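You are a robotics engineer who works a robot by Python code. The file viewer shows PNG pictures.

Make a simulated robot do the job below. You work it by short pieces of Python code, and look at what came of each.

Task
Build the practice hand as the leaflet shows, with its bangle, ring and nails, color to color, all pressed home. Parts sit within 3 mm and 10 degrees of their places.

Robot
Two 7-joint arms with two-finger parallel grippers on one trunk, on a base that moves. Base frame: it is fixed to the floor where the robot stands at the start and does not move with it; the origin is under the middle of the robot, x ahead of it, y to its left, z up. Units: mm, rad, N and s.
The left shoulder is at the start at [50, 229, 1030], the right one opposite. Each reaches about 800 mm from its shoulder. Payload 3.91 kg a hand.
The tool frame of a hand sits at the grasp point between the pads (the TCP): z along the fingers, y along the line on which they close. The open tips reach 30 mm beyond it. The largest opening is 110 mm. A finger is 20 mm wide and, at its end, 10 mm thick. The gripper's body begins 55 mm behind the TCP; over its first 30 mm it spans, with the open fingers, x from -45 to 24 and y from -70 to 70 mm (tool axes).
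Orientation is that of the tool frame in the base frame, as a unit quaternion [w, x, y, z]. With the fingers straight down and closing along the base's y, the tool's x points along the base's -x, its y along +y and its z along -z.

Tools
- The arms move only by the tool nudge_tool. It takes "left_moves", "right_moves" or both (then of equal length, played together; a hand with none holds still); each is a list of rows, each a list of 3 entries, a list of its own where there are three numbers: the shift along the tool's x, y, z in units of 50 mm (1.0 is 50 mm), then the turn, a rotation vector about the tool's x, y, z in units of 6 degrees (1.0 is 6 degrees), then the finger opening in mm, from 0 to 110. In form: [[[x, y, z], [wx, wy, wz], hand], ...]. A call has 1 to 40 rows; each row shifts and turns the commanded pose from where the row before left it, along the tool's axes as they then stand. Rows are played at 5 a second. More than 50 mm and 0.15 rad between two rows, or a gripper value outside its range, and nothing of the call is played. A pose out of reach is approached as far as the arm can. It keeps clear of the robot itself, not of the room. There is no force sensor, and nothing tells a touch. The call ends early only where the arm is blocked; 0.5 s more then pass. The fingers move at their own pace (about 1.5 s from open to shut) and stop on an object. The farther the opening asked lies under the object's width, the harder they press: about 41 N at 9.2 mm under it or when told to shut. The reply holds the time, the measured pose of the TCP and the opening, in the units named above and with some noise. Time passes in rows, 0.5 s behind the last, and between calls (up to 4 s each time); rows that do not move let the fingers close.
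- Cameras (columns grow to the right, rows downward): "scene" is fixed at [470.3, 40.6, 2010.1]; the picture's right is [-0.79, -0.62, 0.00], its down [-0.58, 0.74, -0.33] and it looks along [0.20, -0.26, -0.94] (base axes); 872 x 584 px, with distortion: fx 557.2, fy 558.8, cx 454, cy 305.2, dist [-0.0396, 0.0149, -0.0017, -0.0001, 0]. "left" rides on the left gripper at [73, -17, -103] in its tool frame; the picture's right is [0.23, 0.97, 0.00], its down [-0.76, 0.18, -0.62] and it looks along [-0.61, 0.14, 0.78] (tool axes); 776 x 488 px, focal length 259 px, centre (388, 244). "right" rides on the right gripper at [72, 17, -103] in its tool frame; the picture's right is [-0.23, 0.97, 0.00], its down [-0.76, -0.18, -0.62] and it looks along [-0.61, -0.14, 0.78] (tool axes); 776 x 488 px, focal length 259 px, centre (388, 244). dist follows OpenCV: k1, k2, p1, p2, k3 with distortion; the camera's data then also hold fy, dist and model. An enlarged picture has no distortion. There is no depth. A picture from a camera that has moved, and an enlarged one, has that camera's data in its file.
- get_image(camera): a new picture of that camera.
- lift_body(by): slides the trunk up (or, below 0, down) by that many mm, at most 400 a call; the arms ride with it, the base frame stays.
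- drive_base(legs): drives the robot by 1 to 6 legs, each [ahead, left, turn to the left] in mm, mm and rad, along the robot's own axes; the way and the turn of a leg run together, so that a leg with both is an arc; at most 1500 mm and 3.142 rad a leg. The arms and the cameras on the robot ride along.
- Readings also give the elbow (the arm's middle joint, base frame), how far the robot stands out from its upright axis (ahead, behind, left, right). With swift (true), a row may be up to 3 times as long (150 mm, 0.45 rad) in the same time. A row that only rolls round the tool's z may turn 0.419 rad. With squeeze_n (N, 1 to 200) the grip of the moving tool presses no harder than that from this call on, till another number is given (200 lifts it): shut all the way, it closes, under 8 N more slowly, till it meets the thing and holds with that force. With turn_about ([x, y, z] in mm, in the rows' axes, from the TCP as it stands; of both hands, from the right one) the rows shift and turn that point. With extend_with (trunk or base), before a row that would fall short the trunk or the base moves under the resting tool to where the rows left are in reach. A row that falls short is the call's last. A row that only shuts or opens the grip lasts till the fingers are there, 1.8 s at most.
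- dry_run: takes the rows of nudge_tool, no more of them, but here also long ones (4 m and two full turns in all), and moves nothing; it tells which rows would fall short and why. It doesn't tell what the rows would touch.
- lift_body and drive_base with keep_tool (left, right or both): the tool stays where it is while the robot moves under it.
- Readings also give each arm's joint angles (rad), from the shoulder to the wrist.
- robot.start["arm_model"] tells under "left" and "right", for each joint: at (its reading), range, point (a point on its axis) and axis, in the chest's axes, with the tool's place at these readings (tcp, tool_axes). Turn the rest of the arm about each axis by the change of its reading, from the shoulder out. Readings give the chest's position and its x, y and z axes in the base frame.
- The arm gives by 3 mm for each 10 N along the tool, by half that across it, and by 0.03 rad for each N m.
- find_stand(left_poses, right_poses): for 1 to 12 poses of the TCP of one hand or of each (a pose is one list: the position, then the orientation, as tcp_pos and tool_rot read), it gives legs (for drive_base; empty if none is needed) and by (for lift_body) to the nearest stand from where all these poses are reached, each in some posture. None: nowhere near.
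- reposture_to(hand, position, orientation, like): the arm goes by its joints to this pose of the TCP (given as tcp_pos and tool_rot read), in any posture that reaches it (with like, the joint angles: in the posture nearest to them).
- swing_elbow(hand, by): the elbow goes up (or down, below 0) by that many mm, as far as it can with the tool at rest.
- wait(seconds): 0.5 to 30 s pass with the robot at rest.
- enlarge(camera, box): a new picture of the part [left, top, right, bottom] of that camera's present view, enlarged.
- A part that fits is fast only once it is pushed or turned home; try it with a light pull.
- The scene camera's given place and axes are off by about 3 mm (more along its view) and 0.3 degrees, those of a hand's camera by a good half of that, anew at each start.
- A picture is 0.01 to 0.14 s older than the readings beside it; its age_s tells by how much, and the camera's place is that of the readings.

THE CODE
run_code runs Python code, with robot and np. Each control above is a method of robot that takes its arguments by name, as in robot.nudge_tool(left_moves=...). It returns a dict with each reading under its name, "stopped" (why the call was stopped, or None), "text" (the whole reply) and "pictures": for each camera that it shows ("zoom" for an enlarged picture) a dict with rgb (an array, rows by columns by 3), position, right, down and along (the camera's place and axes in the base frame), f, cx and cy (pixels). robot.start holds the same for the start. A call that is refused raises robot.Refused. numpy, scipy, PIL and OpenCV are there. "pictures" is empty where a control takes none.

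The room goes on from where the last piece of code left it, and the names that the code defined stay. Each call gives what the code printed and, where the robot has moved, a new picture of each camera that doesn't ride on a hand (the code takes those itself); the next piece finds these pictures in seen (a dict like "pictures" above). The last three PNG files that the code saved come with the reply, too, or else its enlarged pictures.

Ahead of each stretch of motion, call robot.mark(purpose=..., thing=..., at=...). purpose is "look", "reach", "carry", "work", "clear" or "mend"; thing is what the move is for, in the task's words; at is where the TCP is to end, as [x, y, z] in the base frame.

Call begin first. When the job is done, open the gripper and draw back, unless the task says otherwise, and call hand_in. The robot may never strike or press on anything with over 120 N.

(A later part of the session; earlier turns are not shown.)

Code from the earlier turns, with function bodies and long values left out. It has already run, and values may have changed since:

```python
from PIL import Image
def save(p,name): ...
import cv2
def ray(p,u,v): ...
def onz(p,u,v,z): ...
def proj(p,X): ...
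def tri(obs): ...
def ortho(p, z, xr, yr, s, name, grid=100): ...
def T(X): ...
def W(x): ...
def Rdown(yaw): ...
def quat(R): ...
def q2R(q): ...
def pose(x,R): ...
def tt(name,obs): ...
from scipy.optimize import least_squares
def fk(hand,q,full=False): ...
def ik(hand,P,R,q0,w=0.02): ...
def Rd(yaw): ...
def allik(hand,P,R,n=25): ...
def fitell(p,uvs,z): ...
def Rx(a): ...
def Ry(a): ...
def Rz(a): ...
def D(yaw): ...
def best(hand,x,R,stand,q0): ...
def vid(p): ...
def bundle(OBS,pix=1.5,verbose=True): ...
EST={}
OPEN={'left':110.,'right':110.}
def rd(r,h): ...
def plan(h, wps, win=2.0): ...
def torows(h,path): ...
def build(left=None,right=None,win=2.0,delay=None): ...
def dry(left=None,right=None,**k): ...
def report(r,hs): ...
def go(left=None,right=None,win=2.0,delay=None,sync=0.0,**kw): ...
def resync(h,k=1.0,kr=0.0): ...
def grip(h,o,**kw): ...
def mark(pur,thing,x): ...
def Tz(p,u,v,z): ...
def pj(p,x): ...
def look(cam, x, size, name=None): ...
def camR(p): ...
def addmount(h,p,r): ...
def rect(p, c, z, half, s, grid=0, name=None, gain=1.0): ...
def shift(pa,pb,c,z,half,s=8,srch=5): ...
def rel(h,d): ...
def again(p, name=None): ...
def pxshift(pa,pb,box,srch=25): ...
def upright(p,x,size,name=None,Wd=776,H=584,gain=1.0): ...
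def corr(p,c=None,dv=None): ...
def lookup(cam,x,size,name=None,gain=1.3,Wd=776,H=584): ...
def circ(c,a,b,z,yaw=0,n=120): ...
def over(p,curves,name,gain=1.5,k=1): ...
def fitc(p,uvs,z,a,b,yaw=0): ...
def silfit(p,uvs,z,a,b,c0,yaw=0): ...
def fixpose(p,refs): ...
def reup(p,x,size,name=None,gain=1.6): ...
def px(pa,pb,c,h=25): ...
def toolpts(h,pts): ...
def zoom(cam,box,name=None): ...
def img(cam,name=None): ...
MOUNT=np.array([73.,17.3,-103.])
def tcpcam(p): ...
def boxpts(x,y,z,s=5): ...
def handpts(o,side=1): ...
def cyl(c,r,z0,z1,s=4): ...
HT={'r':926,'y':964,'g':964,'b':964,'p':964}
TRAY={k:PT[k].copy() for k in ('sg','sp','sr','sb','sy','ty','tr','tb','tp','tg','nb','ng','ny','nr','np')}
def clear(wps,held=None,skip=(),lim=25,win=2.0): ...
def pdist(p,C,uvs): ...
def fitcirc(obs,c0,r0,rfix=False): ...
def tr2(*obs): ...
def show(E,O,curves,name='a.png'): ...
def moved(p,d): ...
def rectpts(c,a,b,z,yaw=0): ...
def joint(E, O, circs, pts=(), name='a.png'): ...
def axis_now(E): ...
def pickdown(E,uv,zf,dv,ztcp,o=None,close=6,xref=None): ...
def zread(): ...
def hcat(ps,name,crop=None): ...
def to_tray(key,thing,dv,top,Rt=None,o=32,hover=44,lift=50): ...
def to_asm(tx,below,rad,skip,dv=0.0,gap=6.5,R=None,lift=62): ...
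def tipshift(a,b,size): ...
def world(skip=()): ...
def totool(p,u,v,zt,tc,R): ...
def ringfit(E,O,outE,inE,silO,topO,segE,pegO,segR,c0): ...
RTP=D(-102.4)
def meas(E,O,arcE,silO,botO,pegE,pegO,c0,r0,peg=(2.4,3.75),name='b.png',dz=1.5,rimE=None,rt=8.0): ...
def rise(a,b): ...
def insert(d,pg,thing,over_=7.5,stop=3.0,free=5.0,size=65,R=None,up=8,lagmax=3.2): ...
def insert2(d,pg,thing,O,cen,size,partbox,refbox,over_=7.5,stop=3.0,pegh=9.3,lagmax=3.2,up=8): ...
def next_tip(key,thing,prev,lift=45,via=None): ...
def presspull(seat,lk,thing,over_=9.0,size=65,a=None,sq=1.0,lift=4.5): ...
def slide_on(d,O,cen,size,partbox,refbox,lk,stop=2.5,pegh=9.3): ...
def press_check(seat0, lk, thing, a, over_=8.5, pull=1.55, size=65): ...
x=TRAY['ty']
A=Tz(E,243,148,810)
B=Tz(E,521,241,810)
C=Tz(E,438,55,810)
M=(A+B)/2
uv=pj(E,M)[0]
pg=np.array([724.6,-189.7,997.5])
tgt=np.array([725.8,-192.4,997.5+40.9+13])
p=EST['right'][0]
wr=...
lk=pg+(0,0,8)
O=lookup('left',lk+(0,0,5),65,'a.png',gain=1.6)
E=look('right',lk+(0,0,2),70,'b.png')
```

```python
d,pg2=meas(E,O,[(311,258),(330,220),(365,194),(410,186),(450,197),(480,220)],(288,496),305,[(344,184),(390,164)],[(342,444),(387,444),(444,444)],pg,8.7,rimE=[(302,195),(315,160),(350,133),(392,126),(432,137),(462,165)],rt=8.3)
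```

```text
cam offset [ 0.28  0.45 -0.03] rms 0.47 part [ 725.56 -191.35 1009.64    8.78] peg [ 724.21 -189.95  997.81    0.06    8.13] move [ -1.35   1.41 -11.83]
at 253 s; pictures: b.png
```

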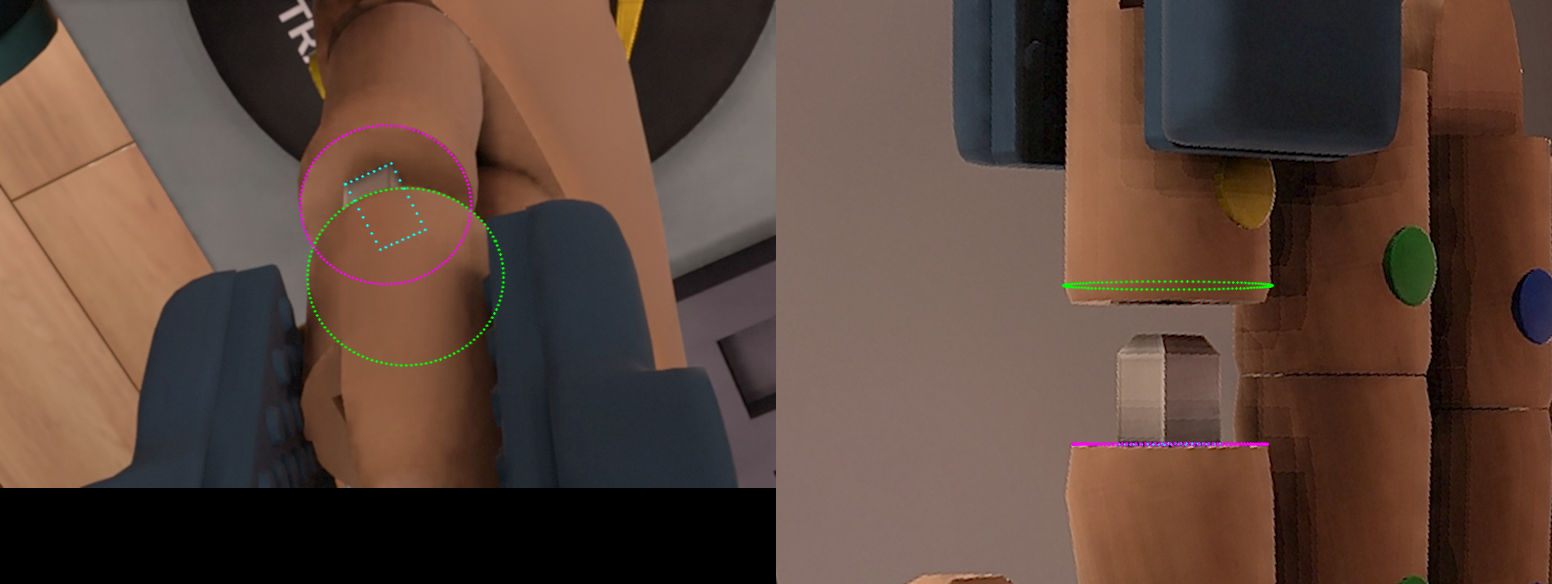

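```python
pg=pg2; lk=pg+(0,0,8); p0=EST['right'][0].copy()
go(right=[(p0+(d[0],d[1],-0.6),None,None,4,1.0),(p0+(d[0],d[1],-1.1),None,None,4,0.6)],win=1.0)
O=lookup('left',lk+(0,0,5),65,'a.png',gain=1.6)
E=look('right',lk+(0,0,2),70,'b.png')
```

```text
right t=253.6 tcp [ 727.21 -190.21 1050.4 ] off [2.76 0.78 0.1 ] rot(mrad) [-3. -0. -0.] open 15.9 q [ 1.89  0.54 -1.86  2.12 -1.4   1.33  0.16] chest z 1230.8
at 254 s; pictures: scene, a.png, b.png
```

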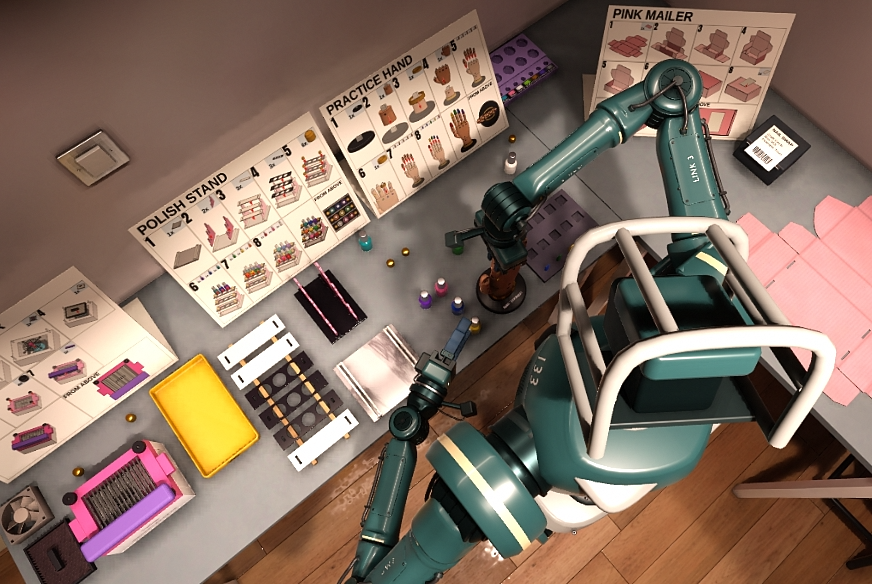

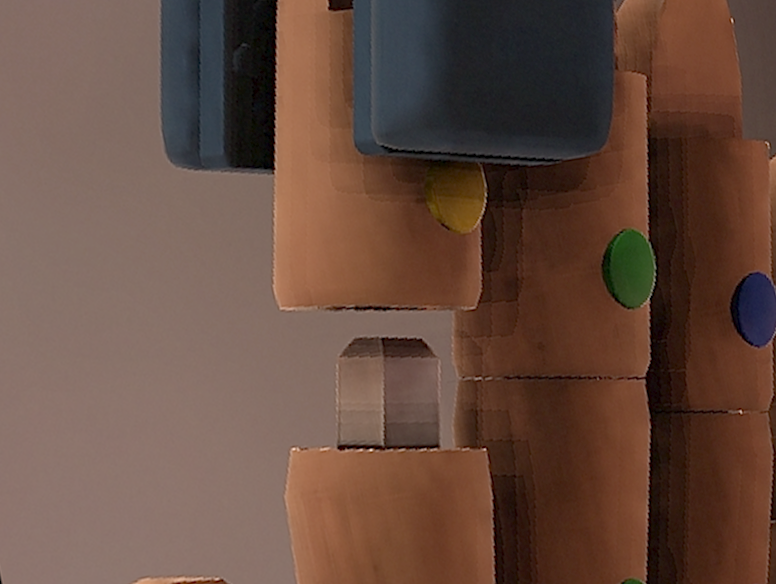

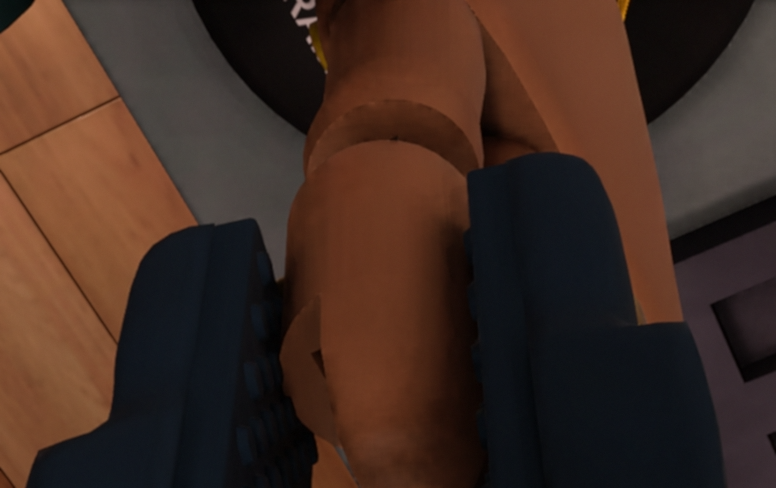

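```python
d,pg2=meas(E,O,[(289,212),(308,176),(345,148),(388,139),(428,148),(460,171)],(273,482),310,[None,(395,136)],[(337,448),(383,448),(440,448)],pg,8.7,rimE=[(307,165),(320,133),(355,106),(396,99),(436,109),(466,135)],rt=8.15)
```

```text
cam offset [-1.17 -0.64  0.51] rms 0.45 part [ 723.94 -188.17 1009.47    8.72] peg [ 723.83 -189.59  997.79    0.09    8.12] move [ -0.11  -1.42 -11.68]
at 254 s; pictures: b.png
```

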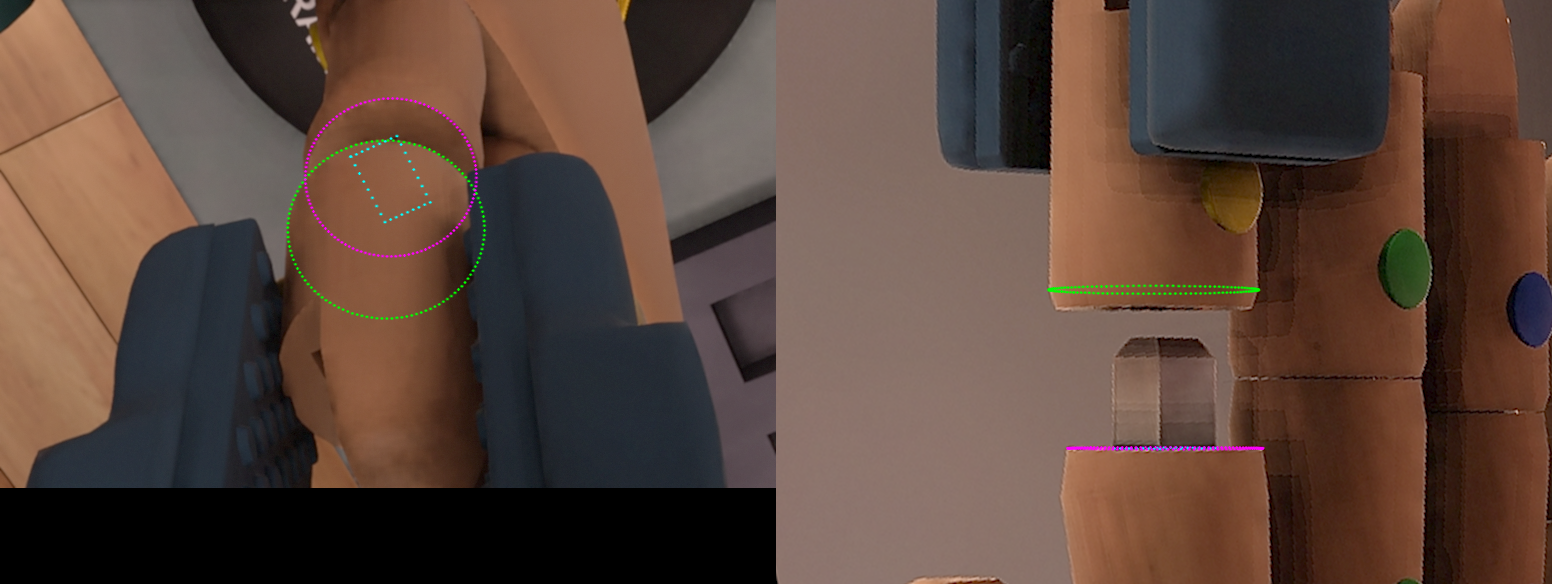

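```python
O0,E0,d0=O,E,d.copy()
go(right=[(rel('right',(0,-0.2,-1.1)),None,None,4,0.8)],win=1.0)
O=lookup('left',lk+(0,0,5),65,'a.png',gain=1.6)
E=look('right',lk+(0,0,2),70,'b.png')
print(pxshift(O0,O,(262,160,430,320),60),pxshift(O0,O,(270,330,460,520),30))
```

```text
right t=254.3 tcp [ 725.71 -189.93 1048.9 ] off [ 1.26  1.26 -0.3 ] rot(mrad) [-3. -0. -0.] open 15.9 q [ 1.88  0.54 -1.86  2.12 -1.41  1.33  0.16] chest z 1230.8
(array([-0.36, 17.69]), 0.98) (array([-0.11,  0.05]), 0.95)
at 254 s; pictures: scene, a.png, b.png
```

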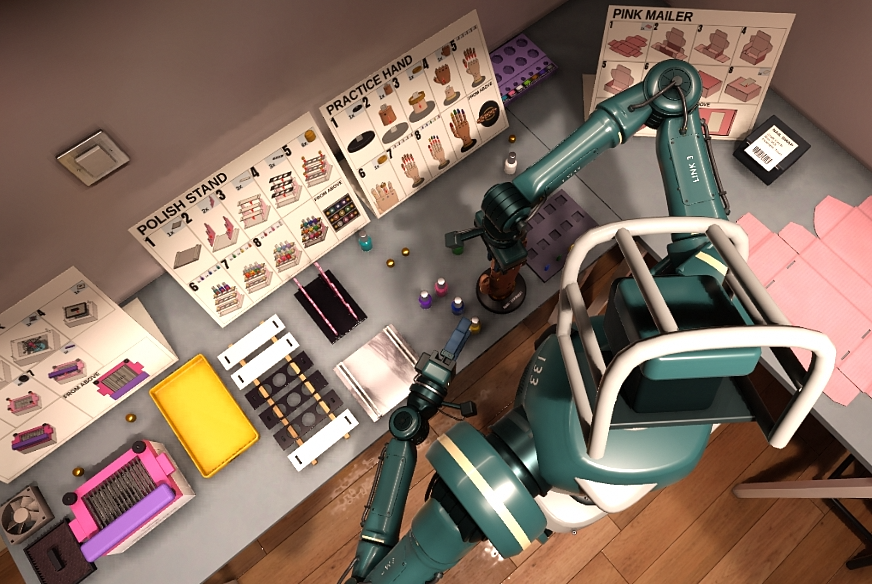

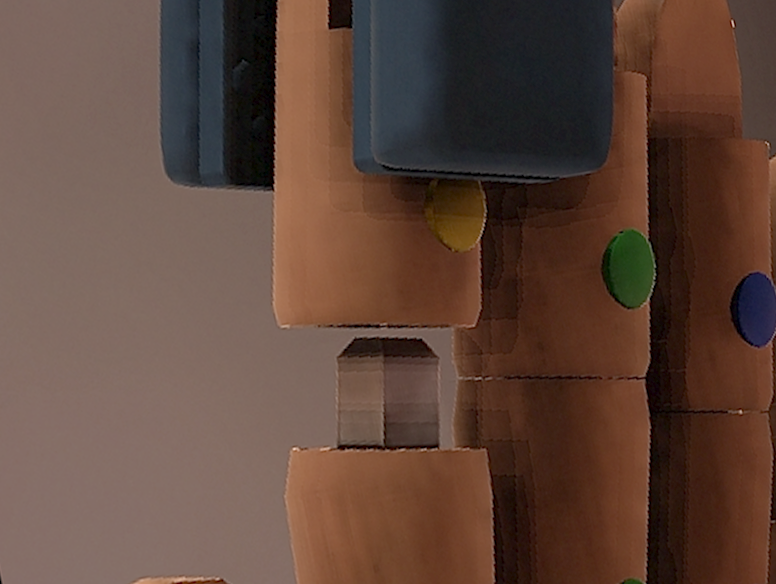

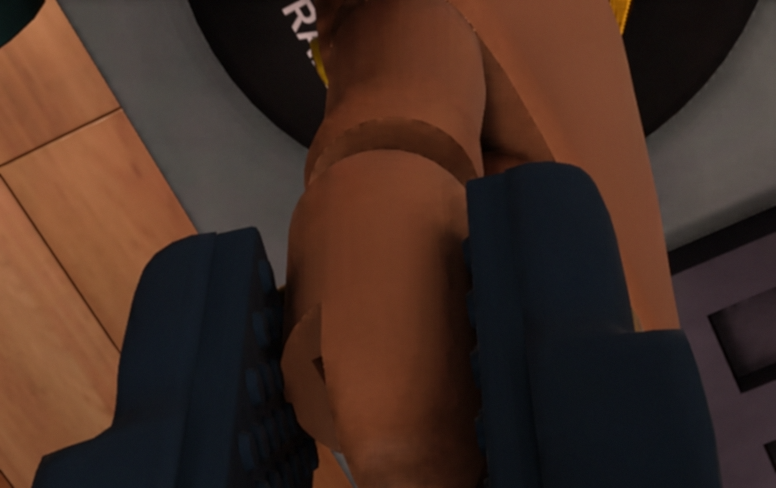

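```python
O1=O
go(right=[(rel('right',(0,-0.75,0)),None,None,4,0.8)],win=1.0)
O=lookup('left',lk+(0,0,5),65,'a.png',gain=1.6)
E=look('right',lk+(0,0,2),70,'b.png')
print(pxshift(O0,O,(262,160,430,320),60),pxshift(O0,O,(270,330,460,520),30))
```

```text
right t=254.9 tcp [ 725.61 -190.87 1049.8 ] off [1.16 1.07 0.6 ] rot(mrad) [-3. -0. -0.] open 15.9 q [ 1.88  0.54 -1.86  2.12 -1.41  1.33  0.16] chest z 1230.8
(array([ 9.35, 19.62]), 0.95) (array([-1.11,  0.35]), 0.93)
at 255 s; pictures: scene, a.png, b.png
```

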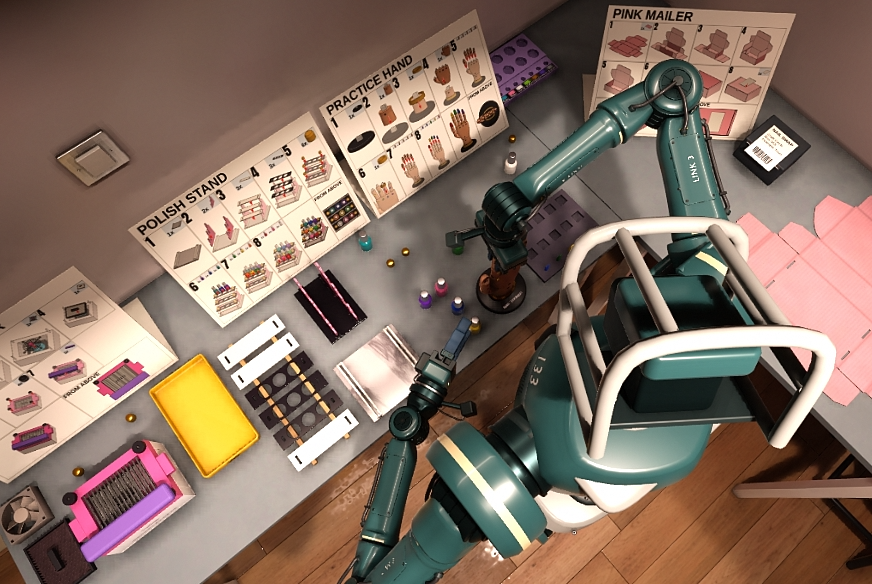

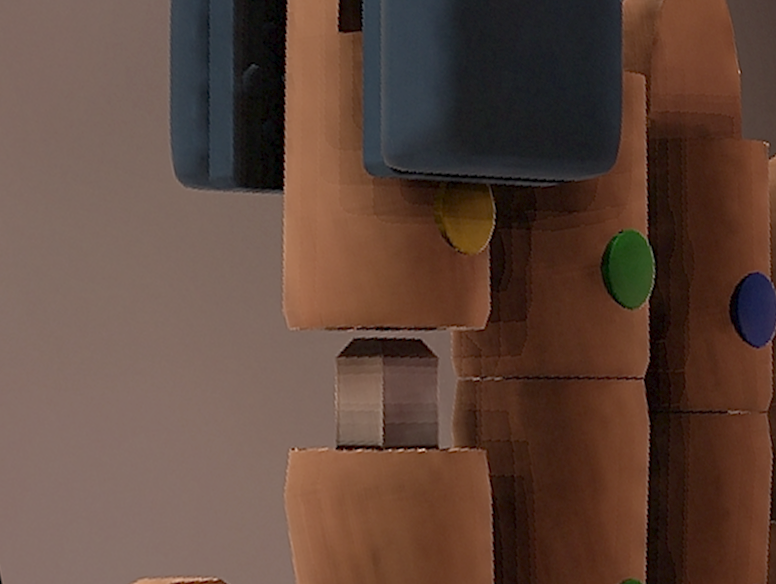

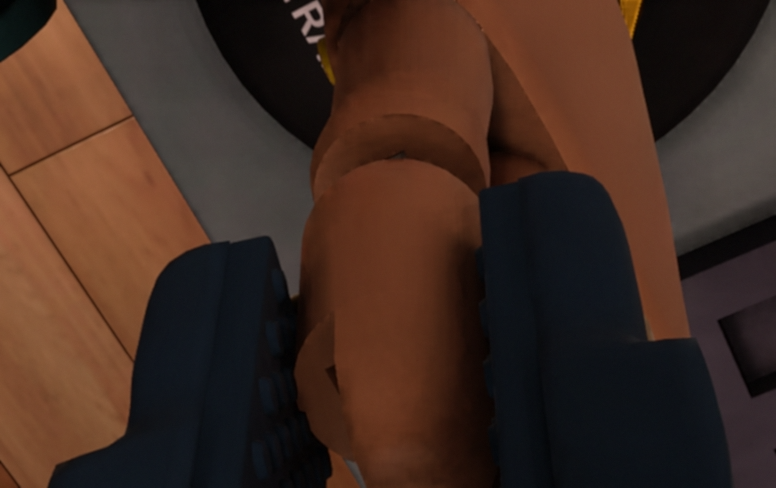

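```python
seat=rel('right',(0,0,-10.0))
go(right=[(seat+(0,0,2.5),None,None,5)],win=1.0)
a=lookup('left',lk,65,'a.png',gain=1.6)
```

```text
right t=255.7 tcp [ 726.27 -190.62 1042.  ] off [1.82 1.32 0.3 ] rot(mrad) [-3. -0. -0.] open 15.9 q [ 1.87  0.54 -1.87  2.12 -1.43  1.32  0.17] chest z 1230.8
at 256 s; pictures: scene, a.png
```

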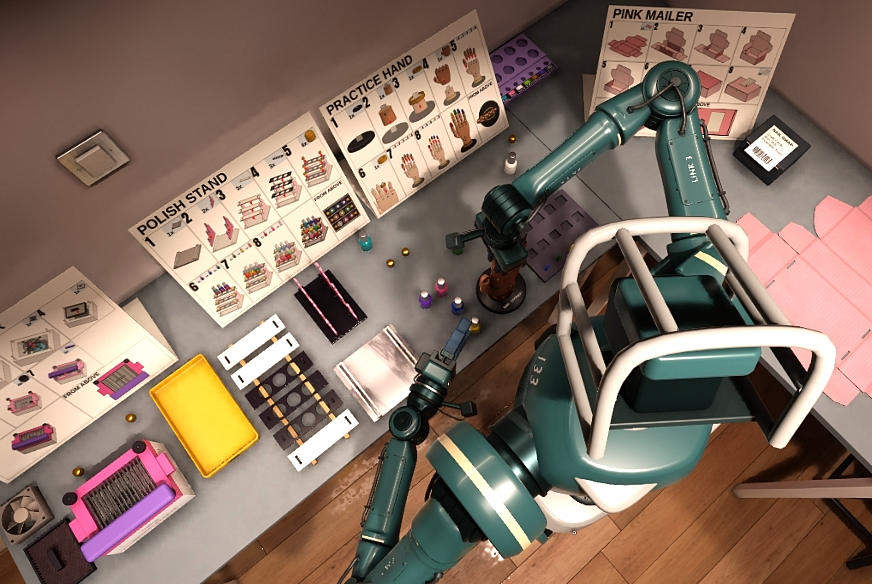

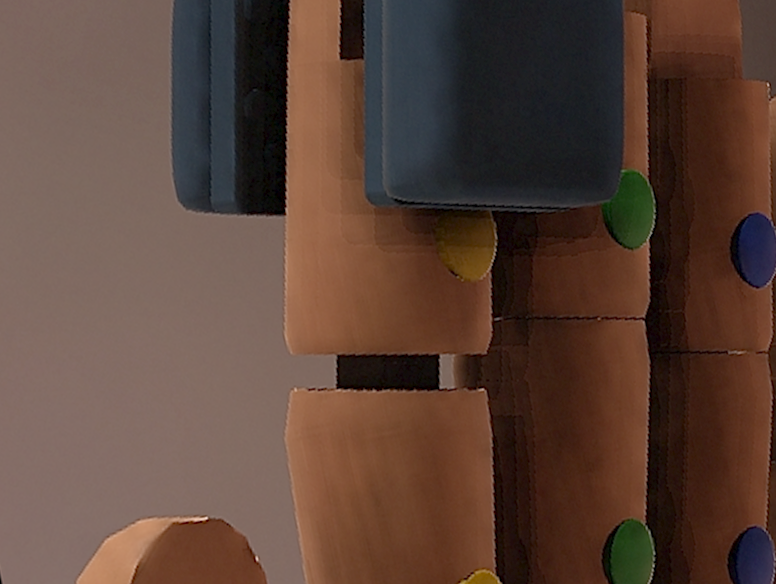

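```python
seat0=seat-(0,0,0.35)
b,c=press_check(seat0,lk,'yellow fingertip',a,pull=1.6)
```

```text
right t=257.9 tcp [ 726.84 -189.47 1038.4 ] off [2.39 2.47 0.55] rot(mrad) [-1. -4.  3.] open 15.9 q [ 1.86  0.54 -1.87  2.13 -1.44  1.32  0.17] chest z 1230.6
right t=258.6 tcp [ 726.86 -189.57 1038.5 ] off [ 2.41  2.37 -1.95] rot(mrad) [-1. -1.  3.] open 15.9 q [ 1.86  0.54 -1.87  2.13 -1.44  1.32  0.17] chest z 1230.7
at 259 s; pictures: scene, a.png
```

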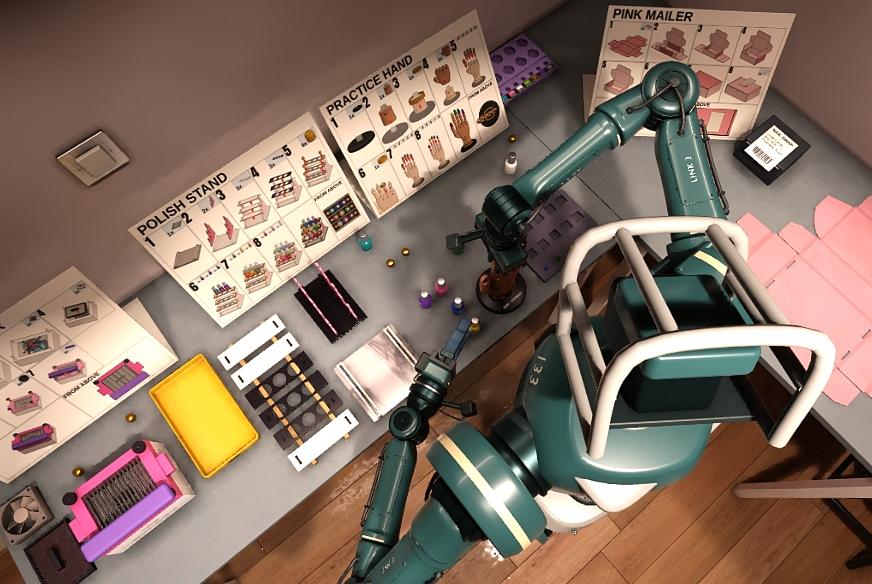

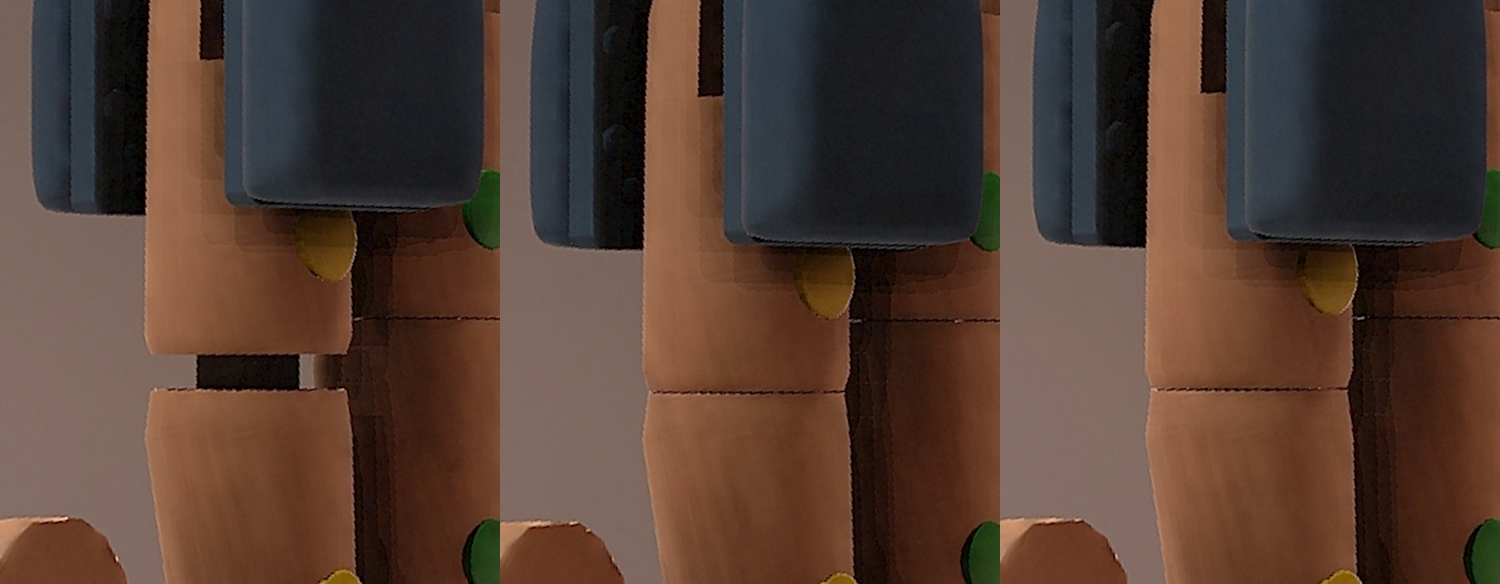

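```python
z=zoom('scene',[380,85,510,195],'a.png')
p=img('left'); save(p,'b.png')
z=lookup('left',np.array([1140,-330,930]),260,'c.png',gain=1.3)
```

```text
at 259 s; pictures: a.png, b.png, c.png
```

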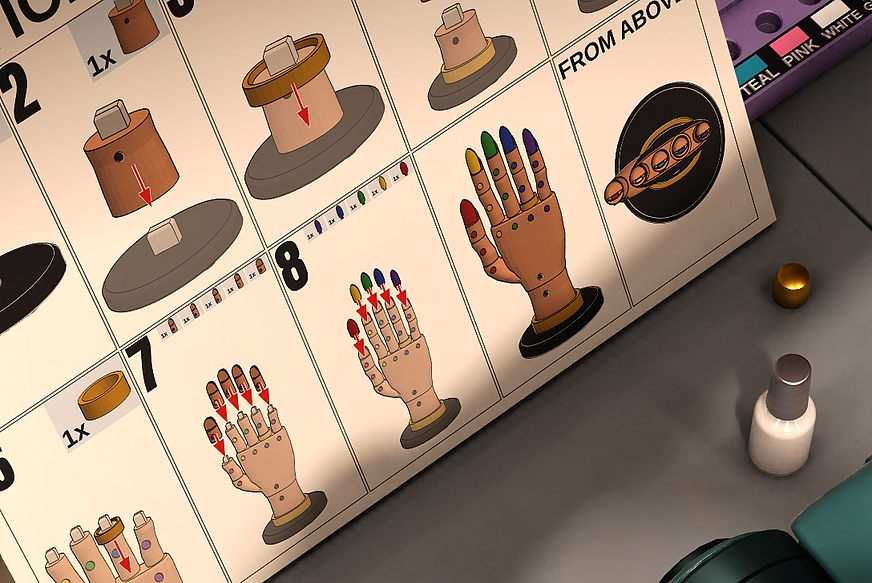

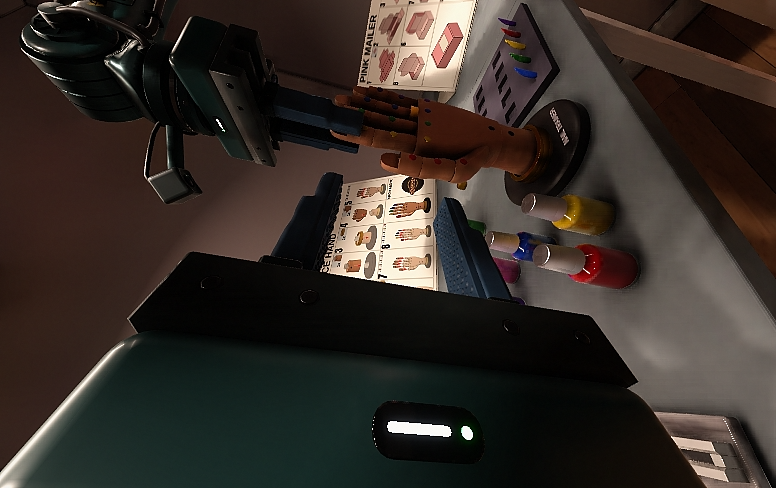

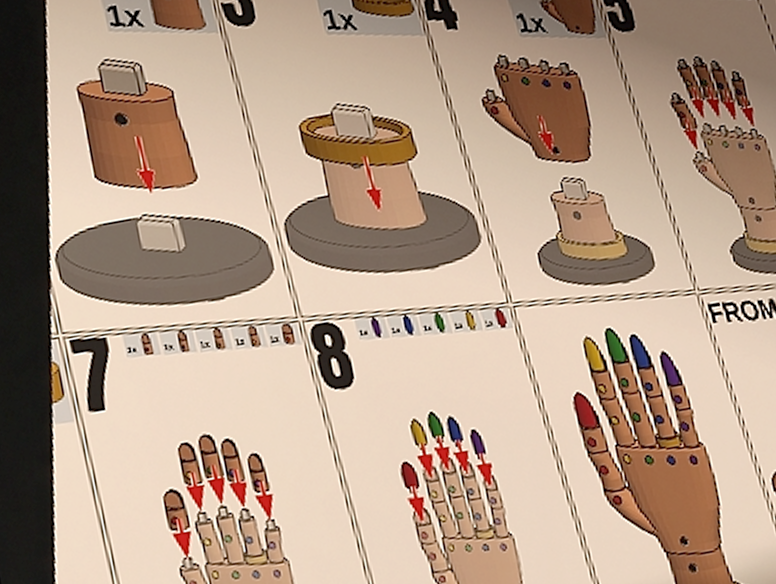

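```python
z=lookup('left',np.array([697,-420,825]),150,'a.png',gain=1.6)
z=zoom('scene',[470,95,510,130],'b.png')
z=zoom('scene',[525,230,585,280],'c.png')
```

```text
at 259 s; pictures: a.png, b.png, c.png
```

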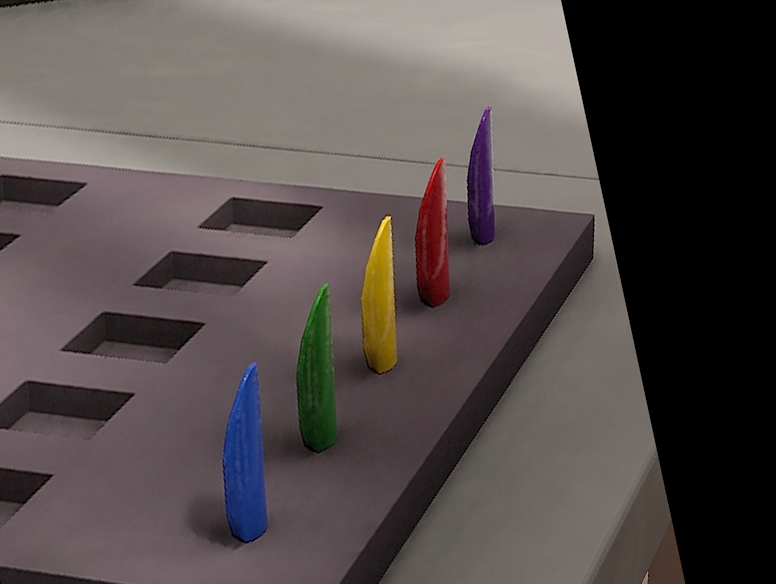

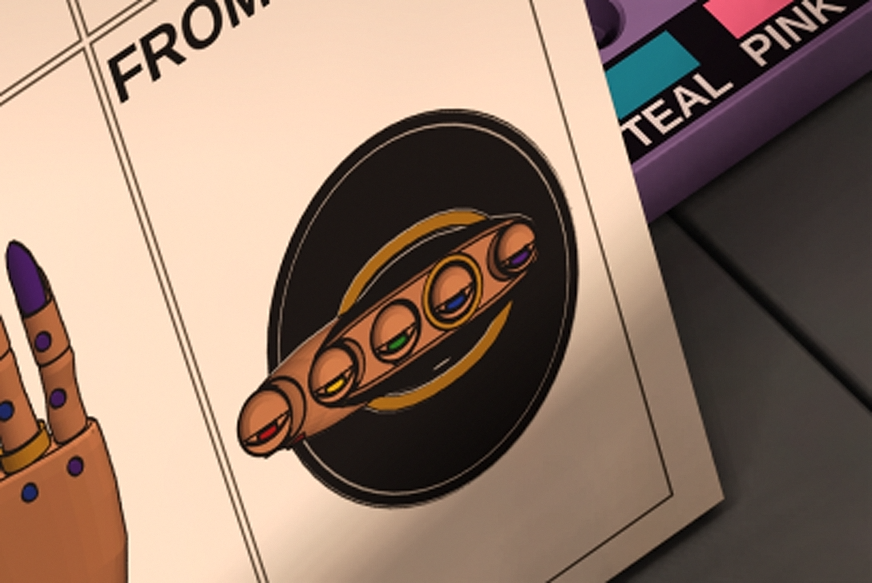

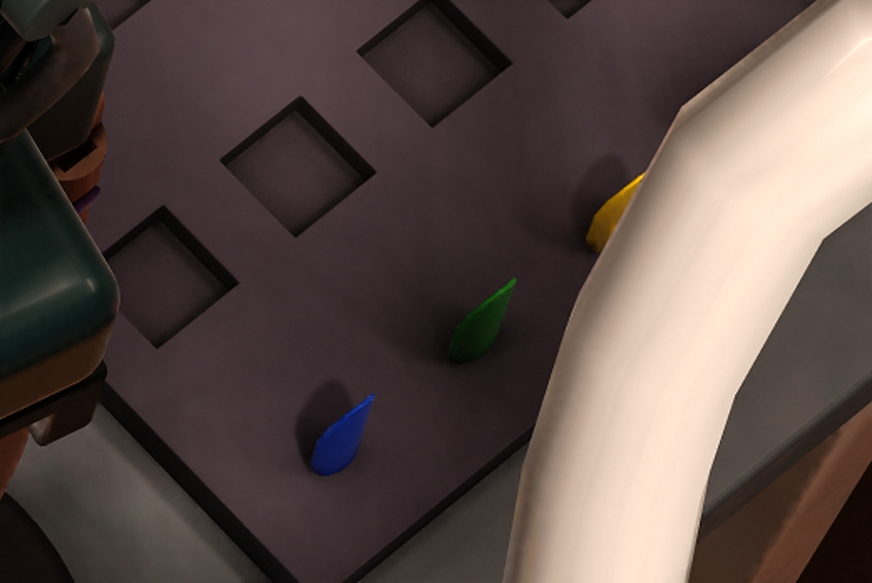

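```python
HT.update(y=1038,g=1048,b=1043,p=1027,r=987)
RN=D(-89.3); RNP=D(-90.4)
x=TRAY['nr']; p=EST['right'][0]; t=np.array([x[0]-1.0,x[1]-1.0,882])
ob=OPEN['right']; OPEN['right']=28
wr=[(p+(0,0,56),None,None,28),(np.array([715,-300,1100]),RN,16,44),(np.array([700,-420,1010]),RN,16,44),(t+(0,0,45),None,16,42),(t,None,16,20)]
clear(wr+[(t-(0,0,22),None,16,20)],None,skip=('nr',),lim=30)
dry(right=wr+[(t-(0,0,22),None,16,20)])
OPEN['right']=ob
```

```text
16 rows; near: {('fingers', 'finger g'): (3.0, 2), ('fingers', 'finger y'): (4.0, 1), ('fingers', 'finger b'): (24.7, 4), ('fingers', 'np'): (22.8, 15)}
16 rows: every row is in reach
at 259 s; pictures: scene
```

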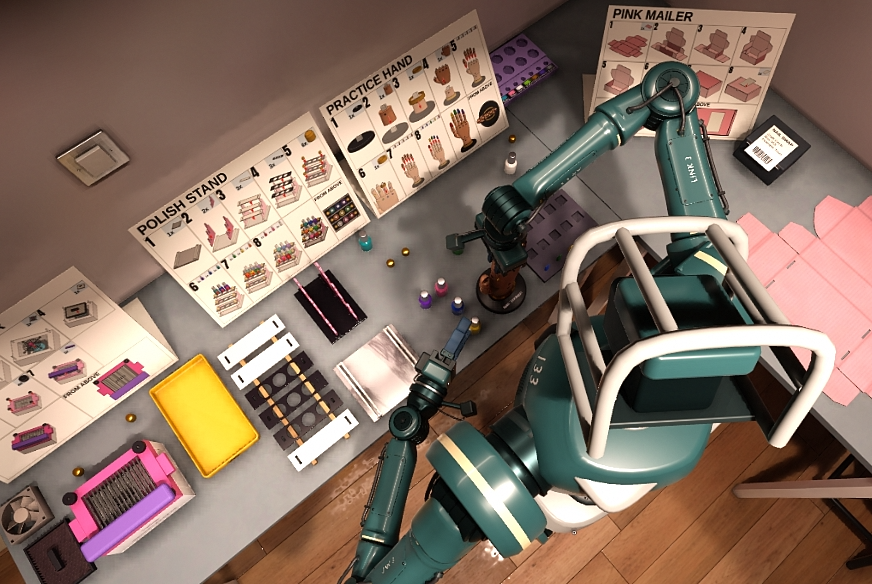

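```python
wr=[(p+(0,0,66),None,None,28),(np.array([715,-300,1105]),RN,16,44),(np.array([700,-420,1010]),RN,16,44),(t+(0,0,45),None,16,42),(t,None,16,20)]
mark('clear','yellow fingertip',rel('right',(0,0,66)))
grip('right',28,squeeze_n=200)
mark('reach','red nail',(x[0],x[1],860))
go(right=wr)
E=look('right',np.array([x[0],x[1],835]),70,'a.png')
O=lookup('left',np.array([x[0],x[1],838]),90,'b.png',gain=1.6)
c=lookup('left',np.array([725.6,-215,1000]),150,'c.png',gain=1.5)
```

```text
right t=259.2 tcp [ 725.27 -189.31 1041.5 ] off [0.82 2.63 1.05] rot(mrad) [-1. -1.  4.] open 27.9 q [ 1.86  0.54 -1.87  2.13 -1.44  1.32  0.17] chest z 1230.8
right t=262.6 tcp [ 701.43 -460.19  880.4 ] off [ 4.22  1.08 -1.6 ] rot(mrad) [ 3. -2. -1.] open 16.1 q [ 1.51  1.36 -2.1   2.09 -1.9   1.07 -0.78] chest z 1233.3
at 263 s; pictures: scene, a.png, b.png, c.png
```

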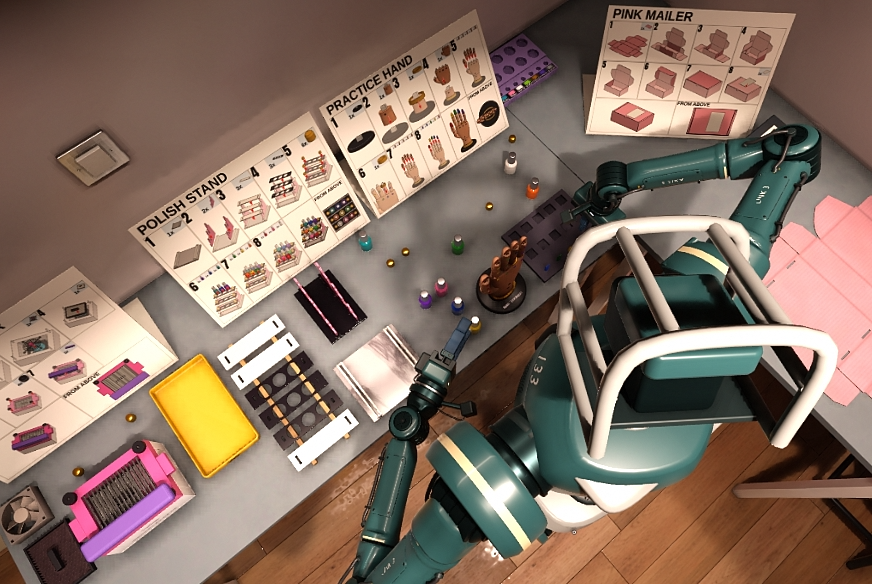

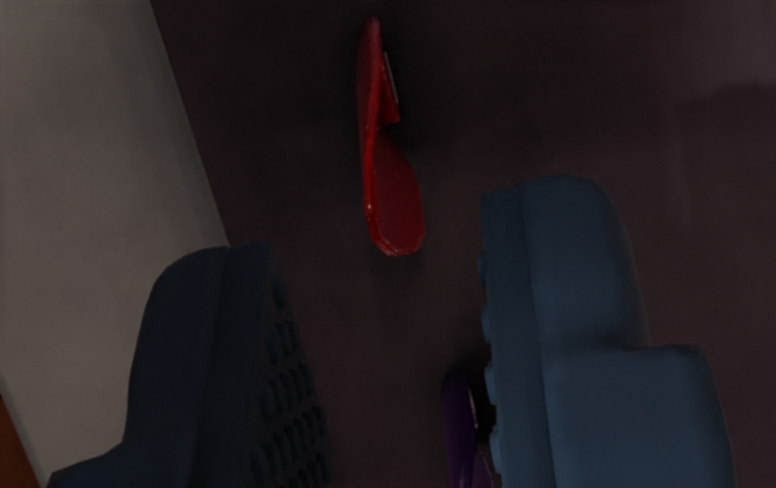

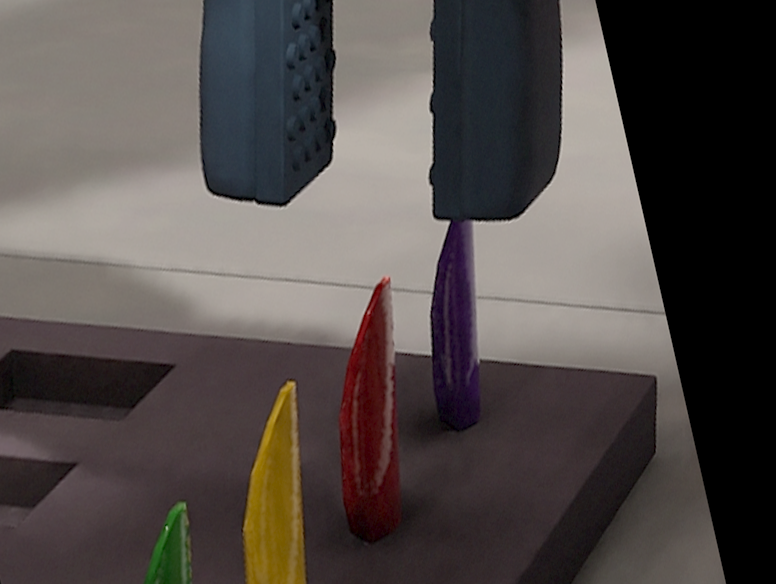

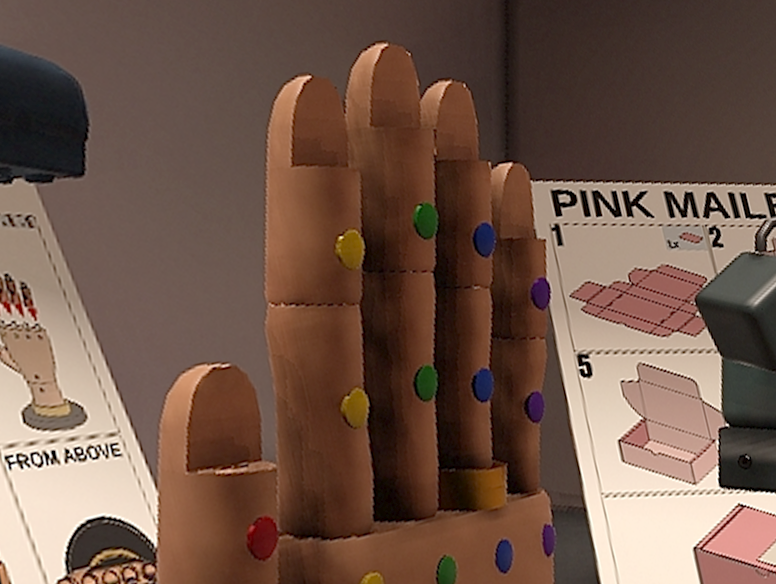

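```python
def bright(p,g,name):
    Image.fromarray(np.clip(255*(p['rgb']/255.)**(1/g),0,255).astype(np.uint8)).save(name)
E2=look('right',np.array([x[0]+1,x[1],824]),44); bright(E2,1.9,'a.png')
O2=lookup('left',np.array([x[0],x[1],826]),55,'b.png',gain=1.8)
print(MOUNT, axis_now(E2), tcpcam(E2))
```

```text
[  73.    17.3 -103. ] [ 699.22 -461.26  879.4 ] [ 699.92 -461.06  879.4 ]
at 263 s; pictures: a.png, b.png
```

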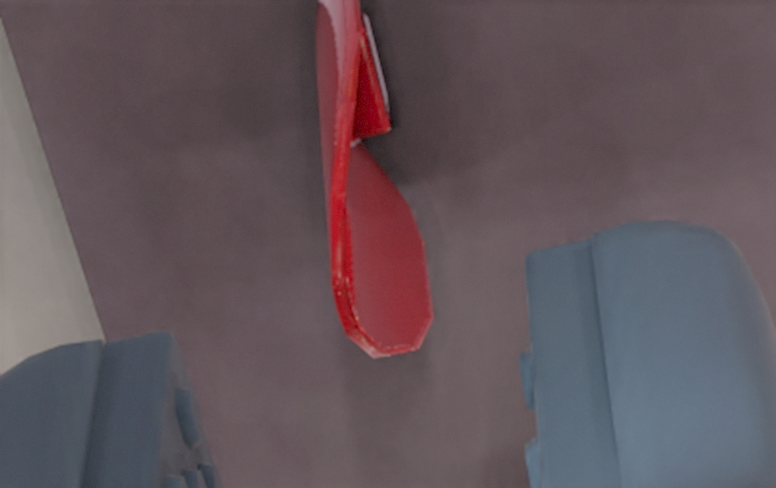

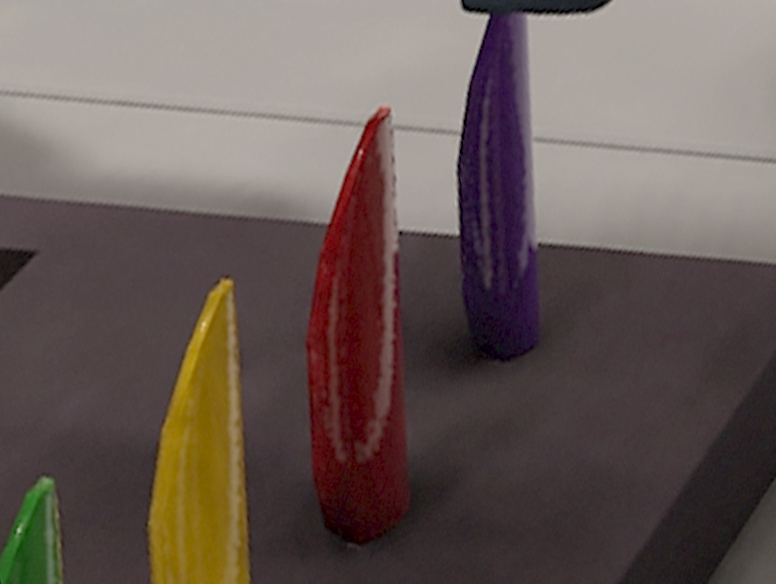

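```python
tip,e=tr2((E2,380,353),(O2,385,108)); print('tip',tip,e)
b1,e1=tr2((E,481,196),(O,287,205)); b2,e2=tr2((E,269,243),(O,434,217)); print('pad corners',b1,e1,b2,e2,(b1+b2)/2)
tc=tcpcam(E2); R=EST['right'][1]
for uv in [(527,257),(168,333)]: print('pad',totool(E2,*uv,30,tc,R))
for z_ in (810,812,814): print(z_,'block',Tz(E2,363,32,z_),Tz(E2,390,130,z_),'tab',Tz(E2,366,15,z_),Tz(E2,389,105,z_))
print('base in O2',Tz(O2,355,544,810),Tz(O2,325,532,810),Tz(O2,409,512,810))
for z_ in (838,839,840,841): print(z_,Tz(E2,380,353,z_),Tz(O2,385,108,z_))
```

```text
tip [ 698.6  -459.2   839.84] 0.49
pad corners [ 707.71 -450.34  850.5 ] 0.46 [ 690.26 -450.63  850.5 ] 0.32 [ 698.98 -450.49  850.5 ]
pad [10.25  8.34 30.  ]
pad [10.3  -9.58 30.  ]
810 block [ 699.25 -453.17  810.  ] [ 699.51 -459.48  810.  ] tab [ 699.65 -452.21  810.  ] [ 699.79 -457.92  810.  ]
812 block [ 699.43 -452.41  812.  ] [ 699.69 -458.64  812.  ] tab [ 699.82 -451.46  812.  ] [ 699.96 -457.1   812.  ]
814 block [ 699.61 -451.65  814.  ] [ 699.87 -457.81  814.  ] tab [ 700.  -450.7  814. ] [ 700.14 -456.29  814.  ]
base in O2 [ 698.13 -451.83  810.  ] [ 700.85 -453.48  810.  ] [ 696.26 -458.98  810.  ]
838 [ 698.84 -459.87  838.  ] [ 699.91 -465.27  838.  ]
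839 [ 698.96 -459.37  839.  ] [ 699.02 -462.28  839.  ]
840 [ 699.07 -458.87  840.  ] [ 698.14 -459.29  840.  ]
841 [ 699.18 -458.37  841.  ] [ 697.25 -456.31  841.  ]
at 263 s; pictures: none, as the robot has not moved
```

```python
# nail model: outline half-width w(h) at knots, arc sagitta k*v^2, thickness t ; origin = front ridge at foot
HK=np.array([0,0.2,0.5,0.75,0.92,1.0])
def nail_pts(c,H,wk,k,t,yaw=0,lean=(0,0)):
    hs=np.linspace(0,1,41); w=np.interp(hs,HK,wk); P=[]
    for s_ in np.linspace(-1,1,13):
        for tt in (0,t): P.append(np.stack([k*(s_*w)**2+tt,s_*w,hs*H],1))
    P=np.vstack(P); P=P@(Rx(lean[0])@Ry(lean[1])@Rz(yaw)).T
    return np.array(c)+P
def nail_edge(c,H,wk,k,t,yaw=0,lean=(0,0)):
    hs=np.linspace(0,1,41); w=np.interp(hs,HK,wk); out=[]
    for tt in (0,t):
        s_=np.linspace(-1,1,9)
        P=np.vstack([np.stack([k*w**2+tt,w,hs*H],1),np.stack([k*w**2+tt,-w,hs*H],1)[::-1],np.stack([k*(s_*w[0])**2+tt,s_*w[0],0*s_],1)])
        out.append(np.array(c)+P@(Rx(lean[0])@Ry(lean[1])@Rz(yaw)).T)
    return out
silO=[(385,106),(366,124),(343,168),(318,265),(306,345),(312,450),(325,532),(357,544),(388,533),(409,510),(405,380),(398,220),(393,125)]
# E2: front side of the +v rim, and the back side of the -v rim
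silE_front=[(331,225),(333,290),(348,335)]
silE_back=[(378,357),(420,348),(433,318),(424,240),(408,203),(362,142)]
silE_rimback=[(360,40),(352,150),(347,225),(351,285)]
def hull_d(p,P,pts):
    q=pj(p,P).astype(np.float32); hl=cv2.convexHull(q)
    return [cv2.pointPolygonTest(hl,(float(a),float(b)),True) for a,b in pts]
def f(x):
    c=x[:3]; H=x[3]; wk=x[4:10]; k=x[10]; t=x[11]
    P=nail_pts(c,H,wk,k,t,0.7); ed=nail_edge(c,H,wk,k,t,0.7)
    res=[np.array(hull_d(O2,P,silO))/1.5,np.array(hull_d(E2,P,silE_front+silE_back[:4]))/2,np.array(pdist(E2,ed[1][41:82],silE_back[3:]))/2,np.array(pdist(E2,ed[1][:41],silE_rimback))/2,[(c[2]-810)/0.7,(t-1)/0.3,(wk[5]-0.8)/0.5]]
    return np.concatenate(res)
x0=np.array([697,-457,810,30,5.5,6.5,7,5.2,2.6,0.8,0.05,1.0])
s=least_squares(lambda d:f(x0+d),np.zeros(12),diff_step=None,jac=lambda d:np.stack([(f(x0+d+e)-f(x0+d-e))/(2*e.sum()) for e in np.diag([0.03]*10+[0.001,0.03])],1),loss='soft_l1'); xs=x0+s.x; print(np.round(xs,3),np.round(s.fun,1))
ed=nail_edge(xs[:3],xs[3],xs[4:10],xs[10],xs[11],0.7); show(E2,O2,ed,'a.png')
```

```text
[ 696.94 -456.42  809.5    31.56    3.6     7.89    8.36    6.93   -0.5
    0.01    0.04    1.24] [ -0.4   0.2  -3.7   0.1  -0.2   1.6 -10.8   1.1  -0.5  -8.   -5.2  -0.5
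  -0.7   3.6   2.9   2.2   0.9   0.   -0.7  -0.2  -0.2  -1.5   8.7  -2.3
  -0.2   0.1  -0.2  -0.7   0.8  -1.6]
at 263 s; pictures: a.png
```

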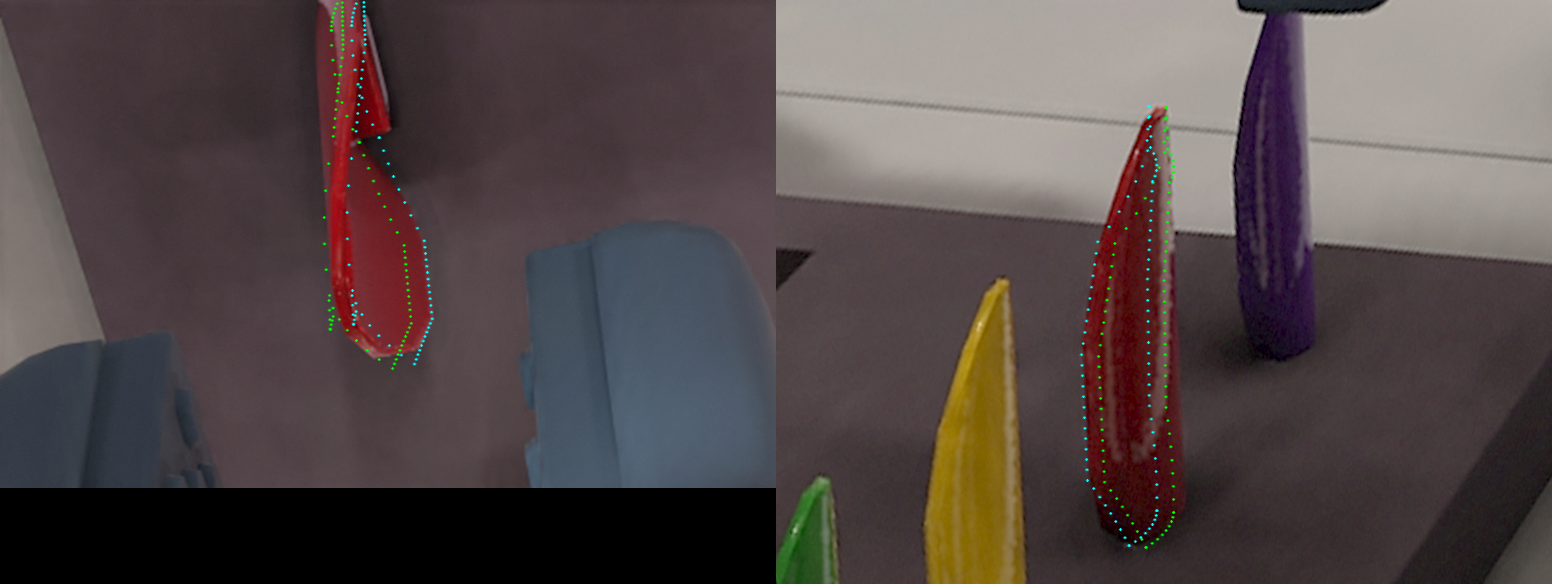

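```python
NAIL=xs.copy()
p=EST['right'][0].copy(); t=p+(-0.5,3.6,-19.0)
go(right=[(t+(0,0,11),None,12,8),(t,None,12,8)],win=1.2)
E2=look('right',np.array([698.5,-456.5,826]),44); bright(E2,1.9,'a.png')
O2=lookup('left',np.array([698.5,-456.5,826]),55,'b.png',gain=1.8)
```

```text
right t=263.8 tcp [ 698.5  -454.39  862.3 ] off [ 1.8   3.28 -0.7 ] rot(mrad) [ 4. -1. -1.] open 11.9 q [ 1.47  1.32 -2.11  2.06 -1.93  1.03 -0.74] chest z 1233.3
at 264 s; pictures: scene, a.png, b.png
```

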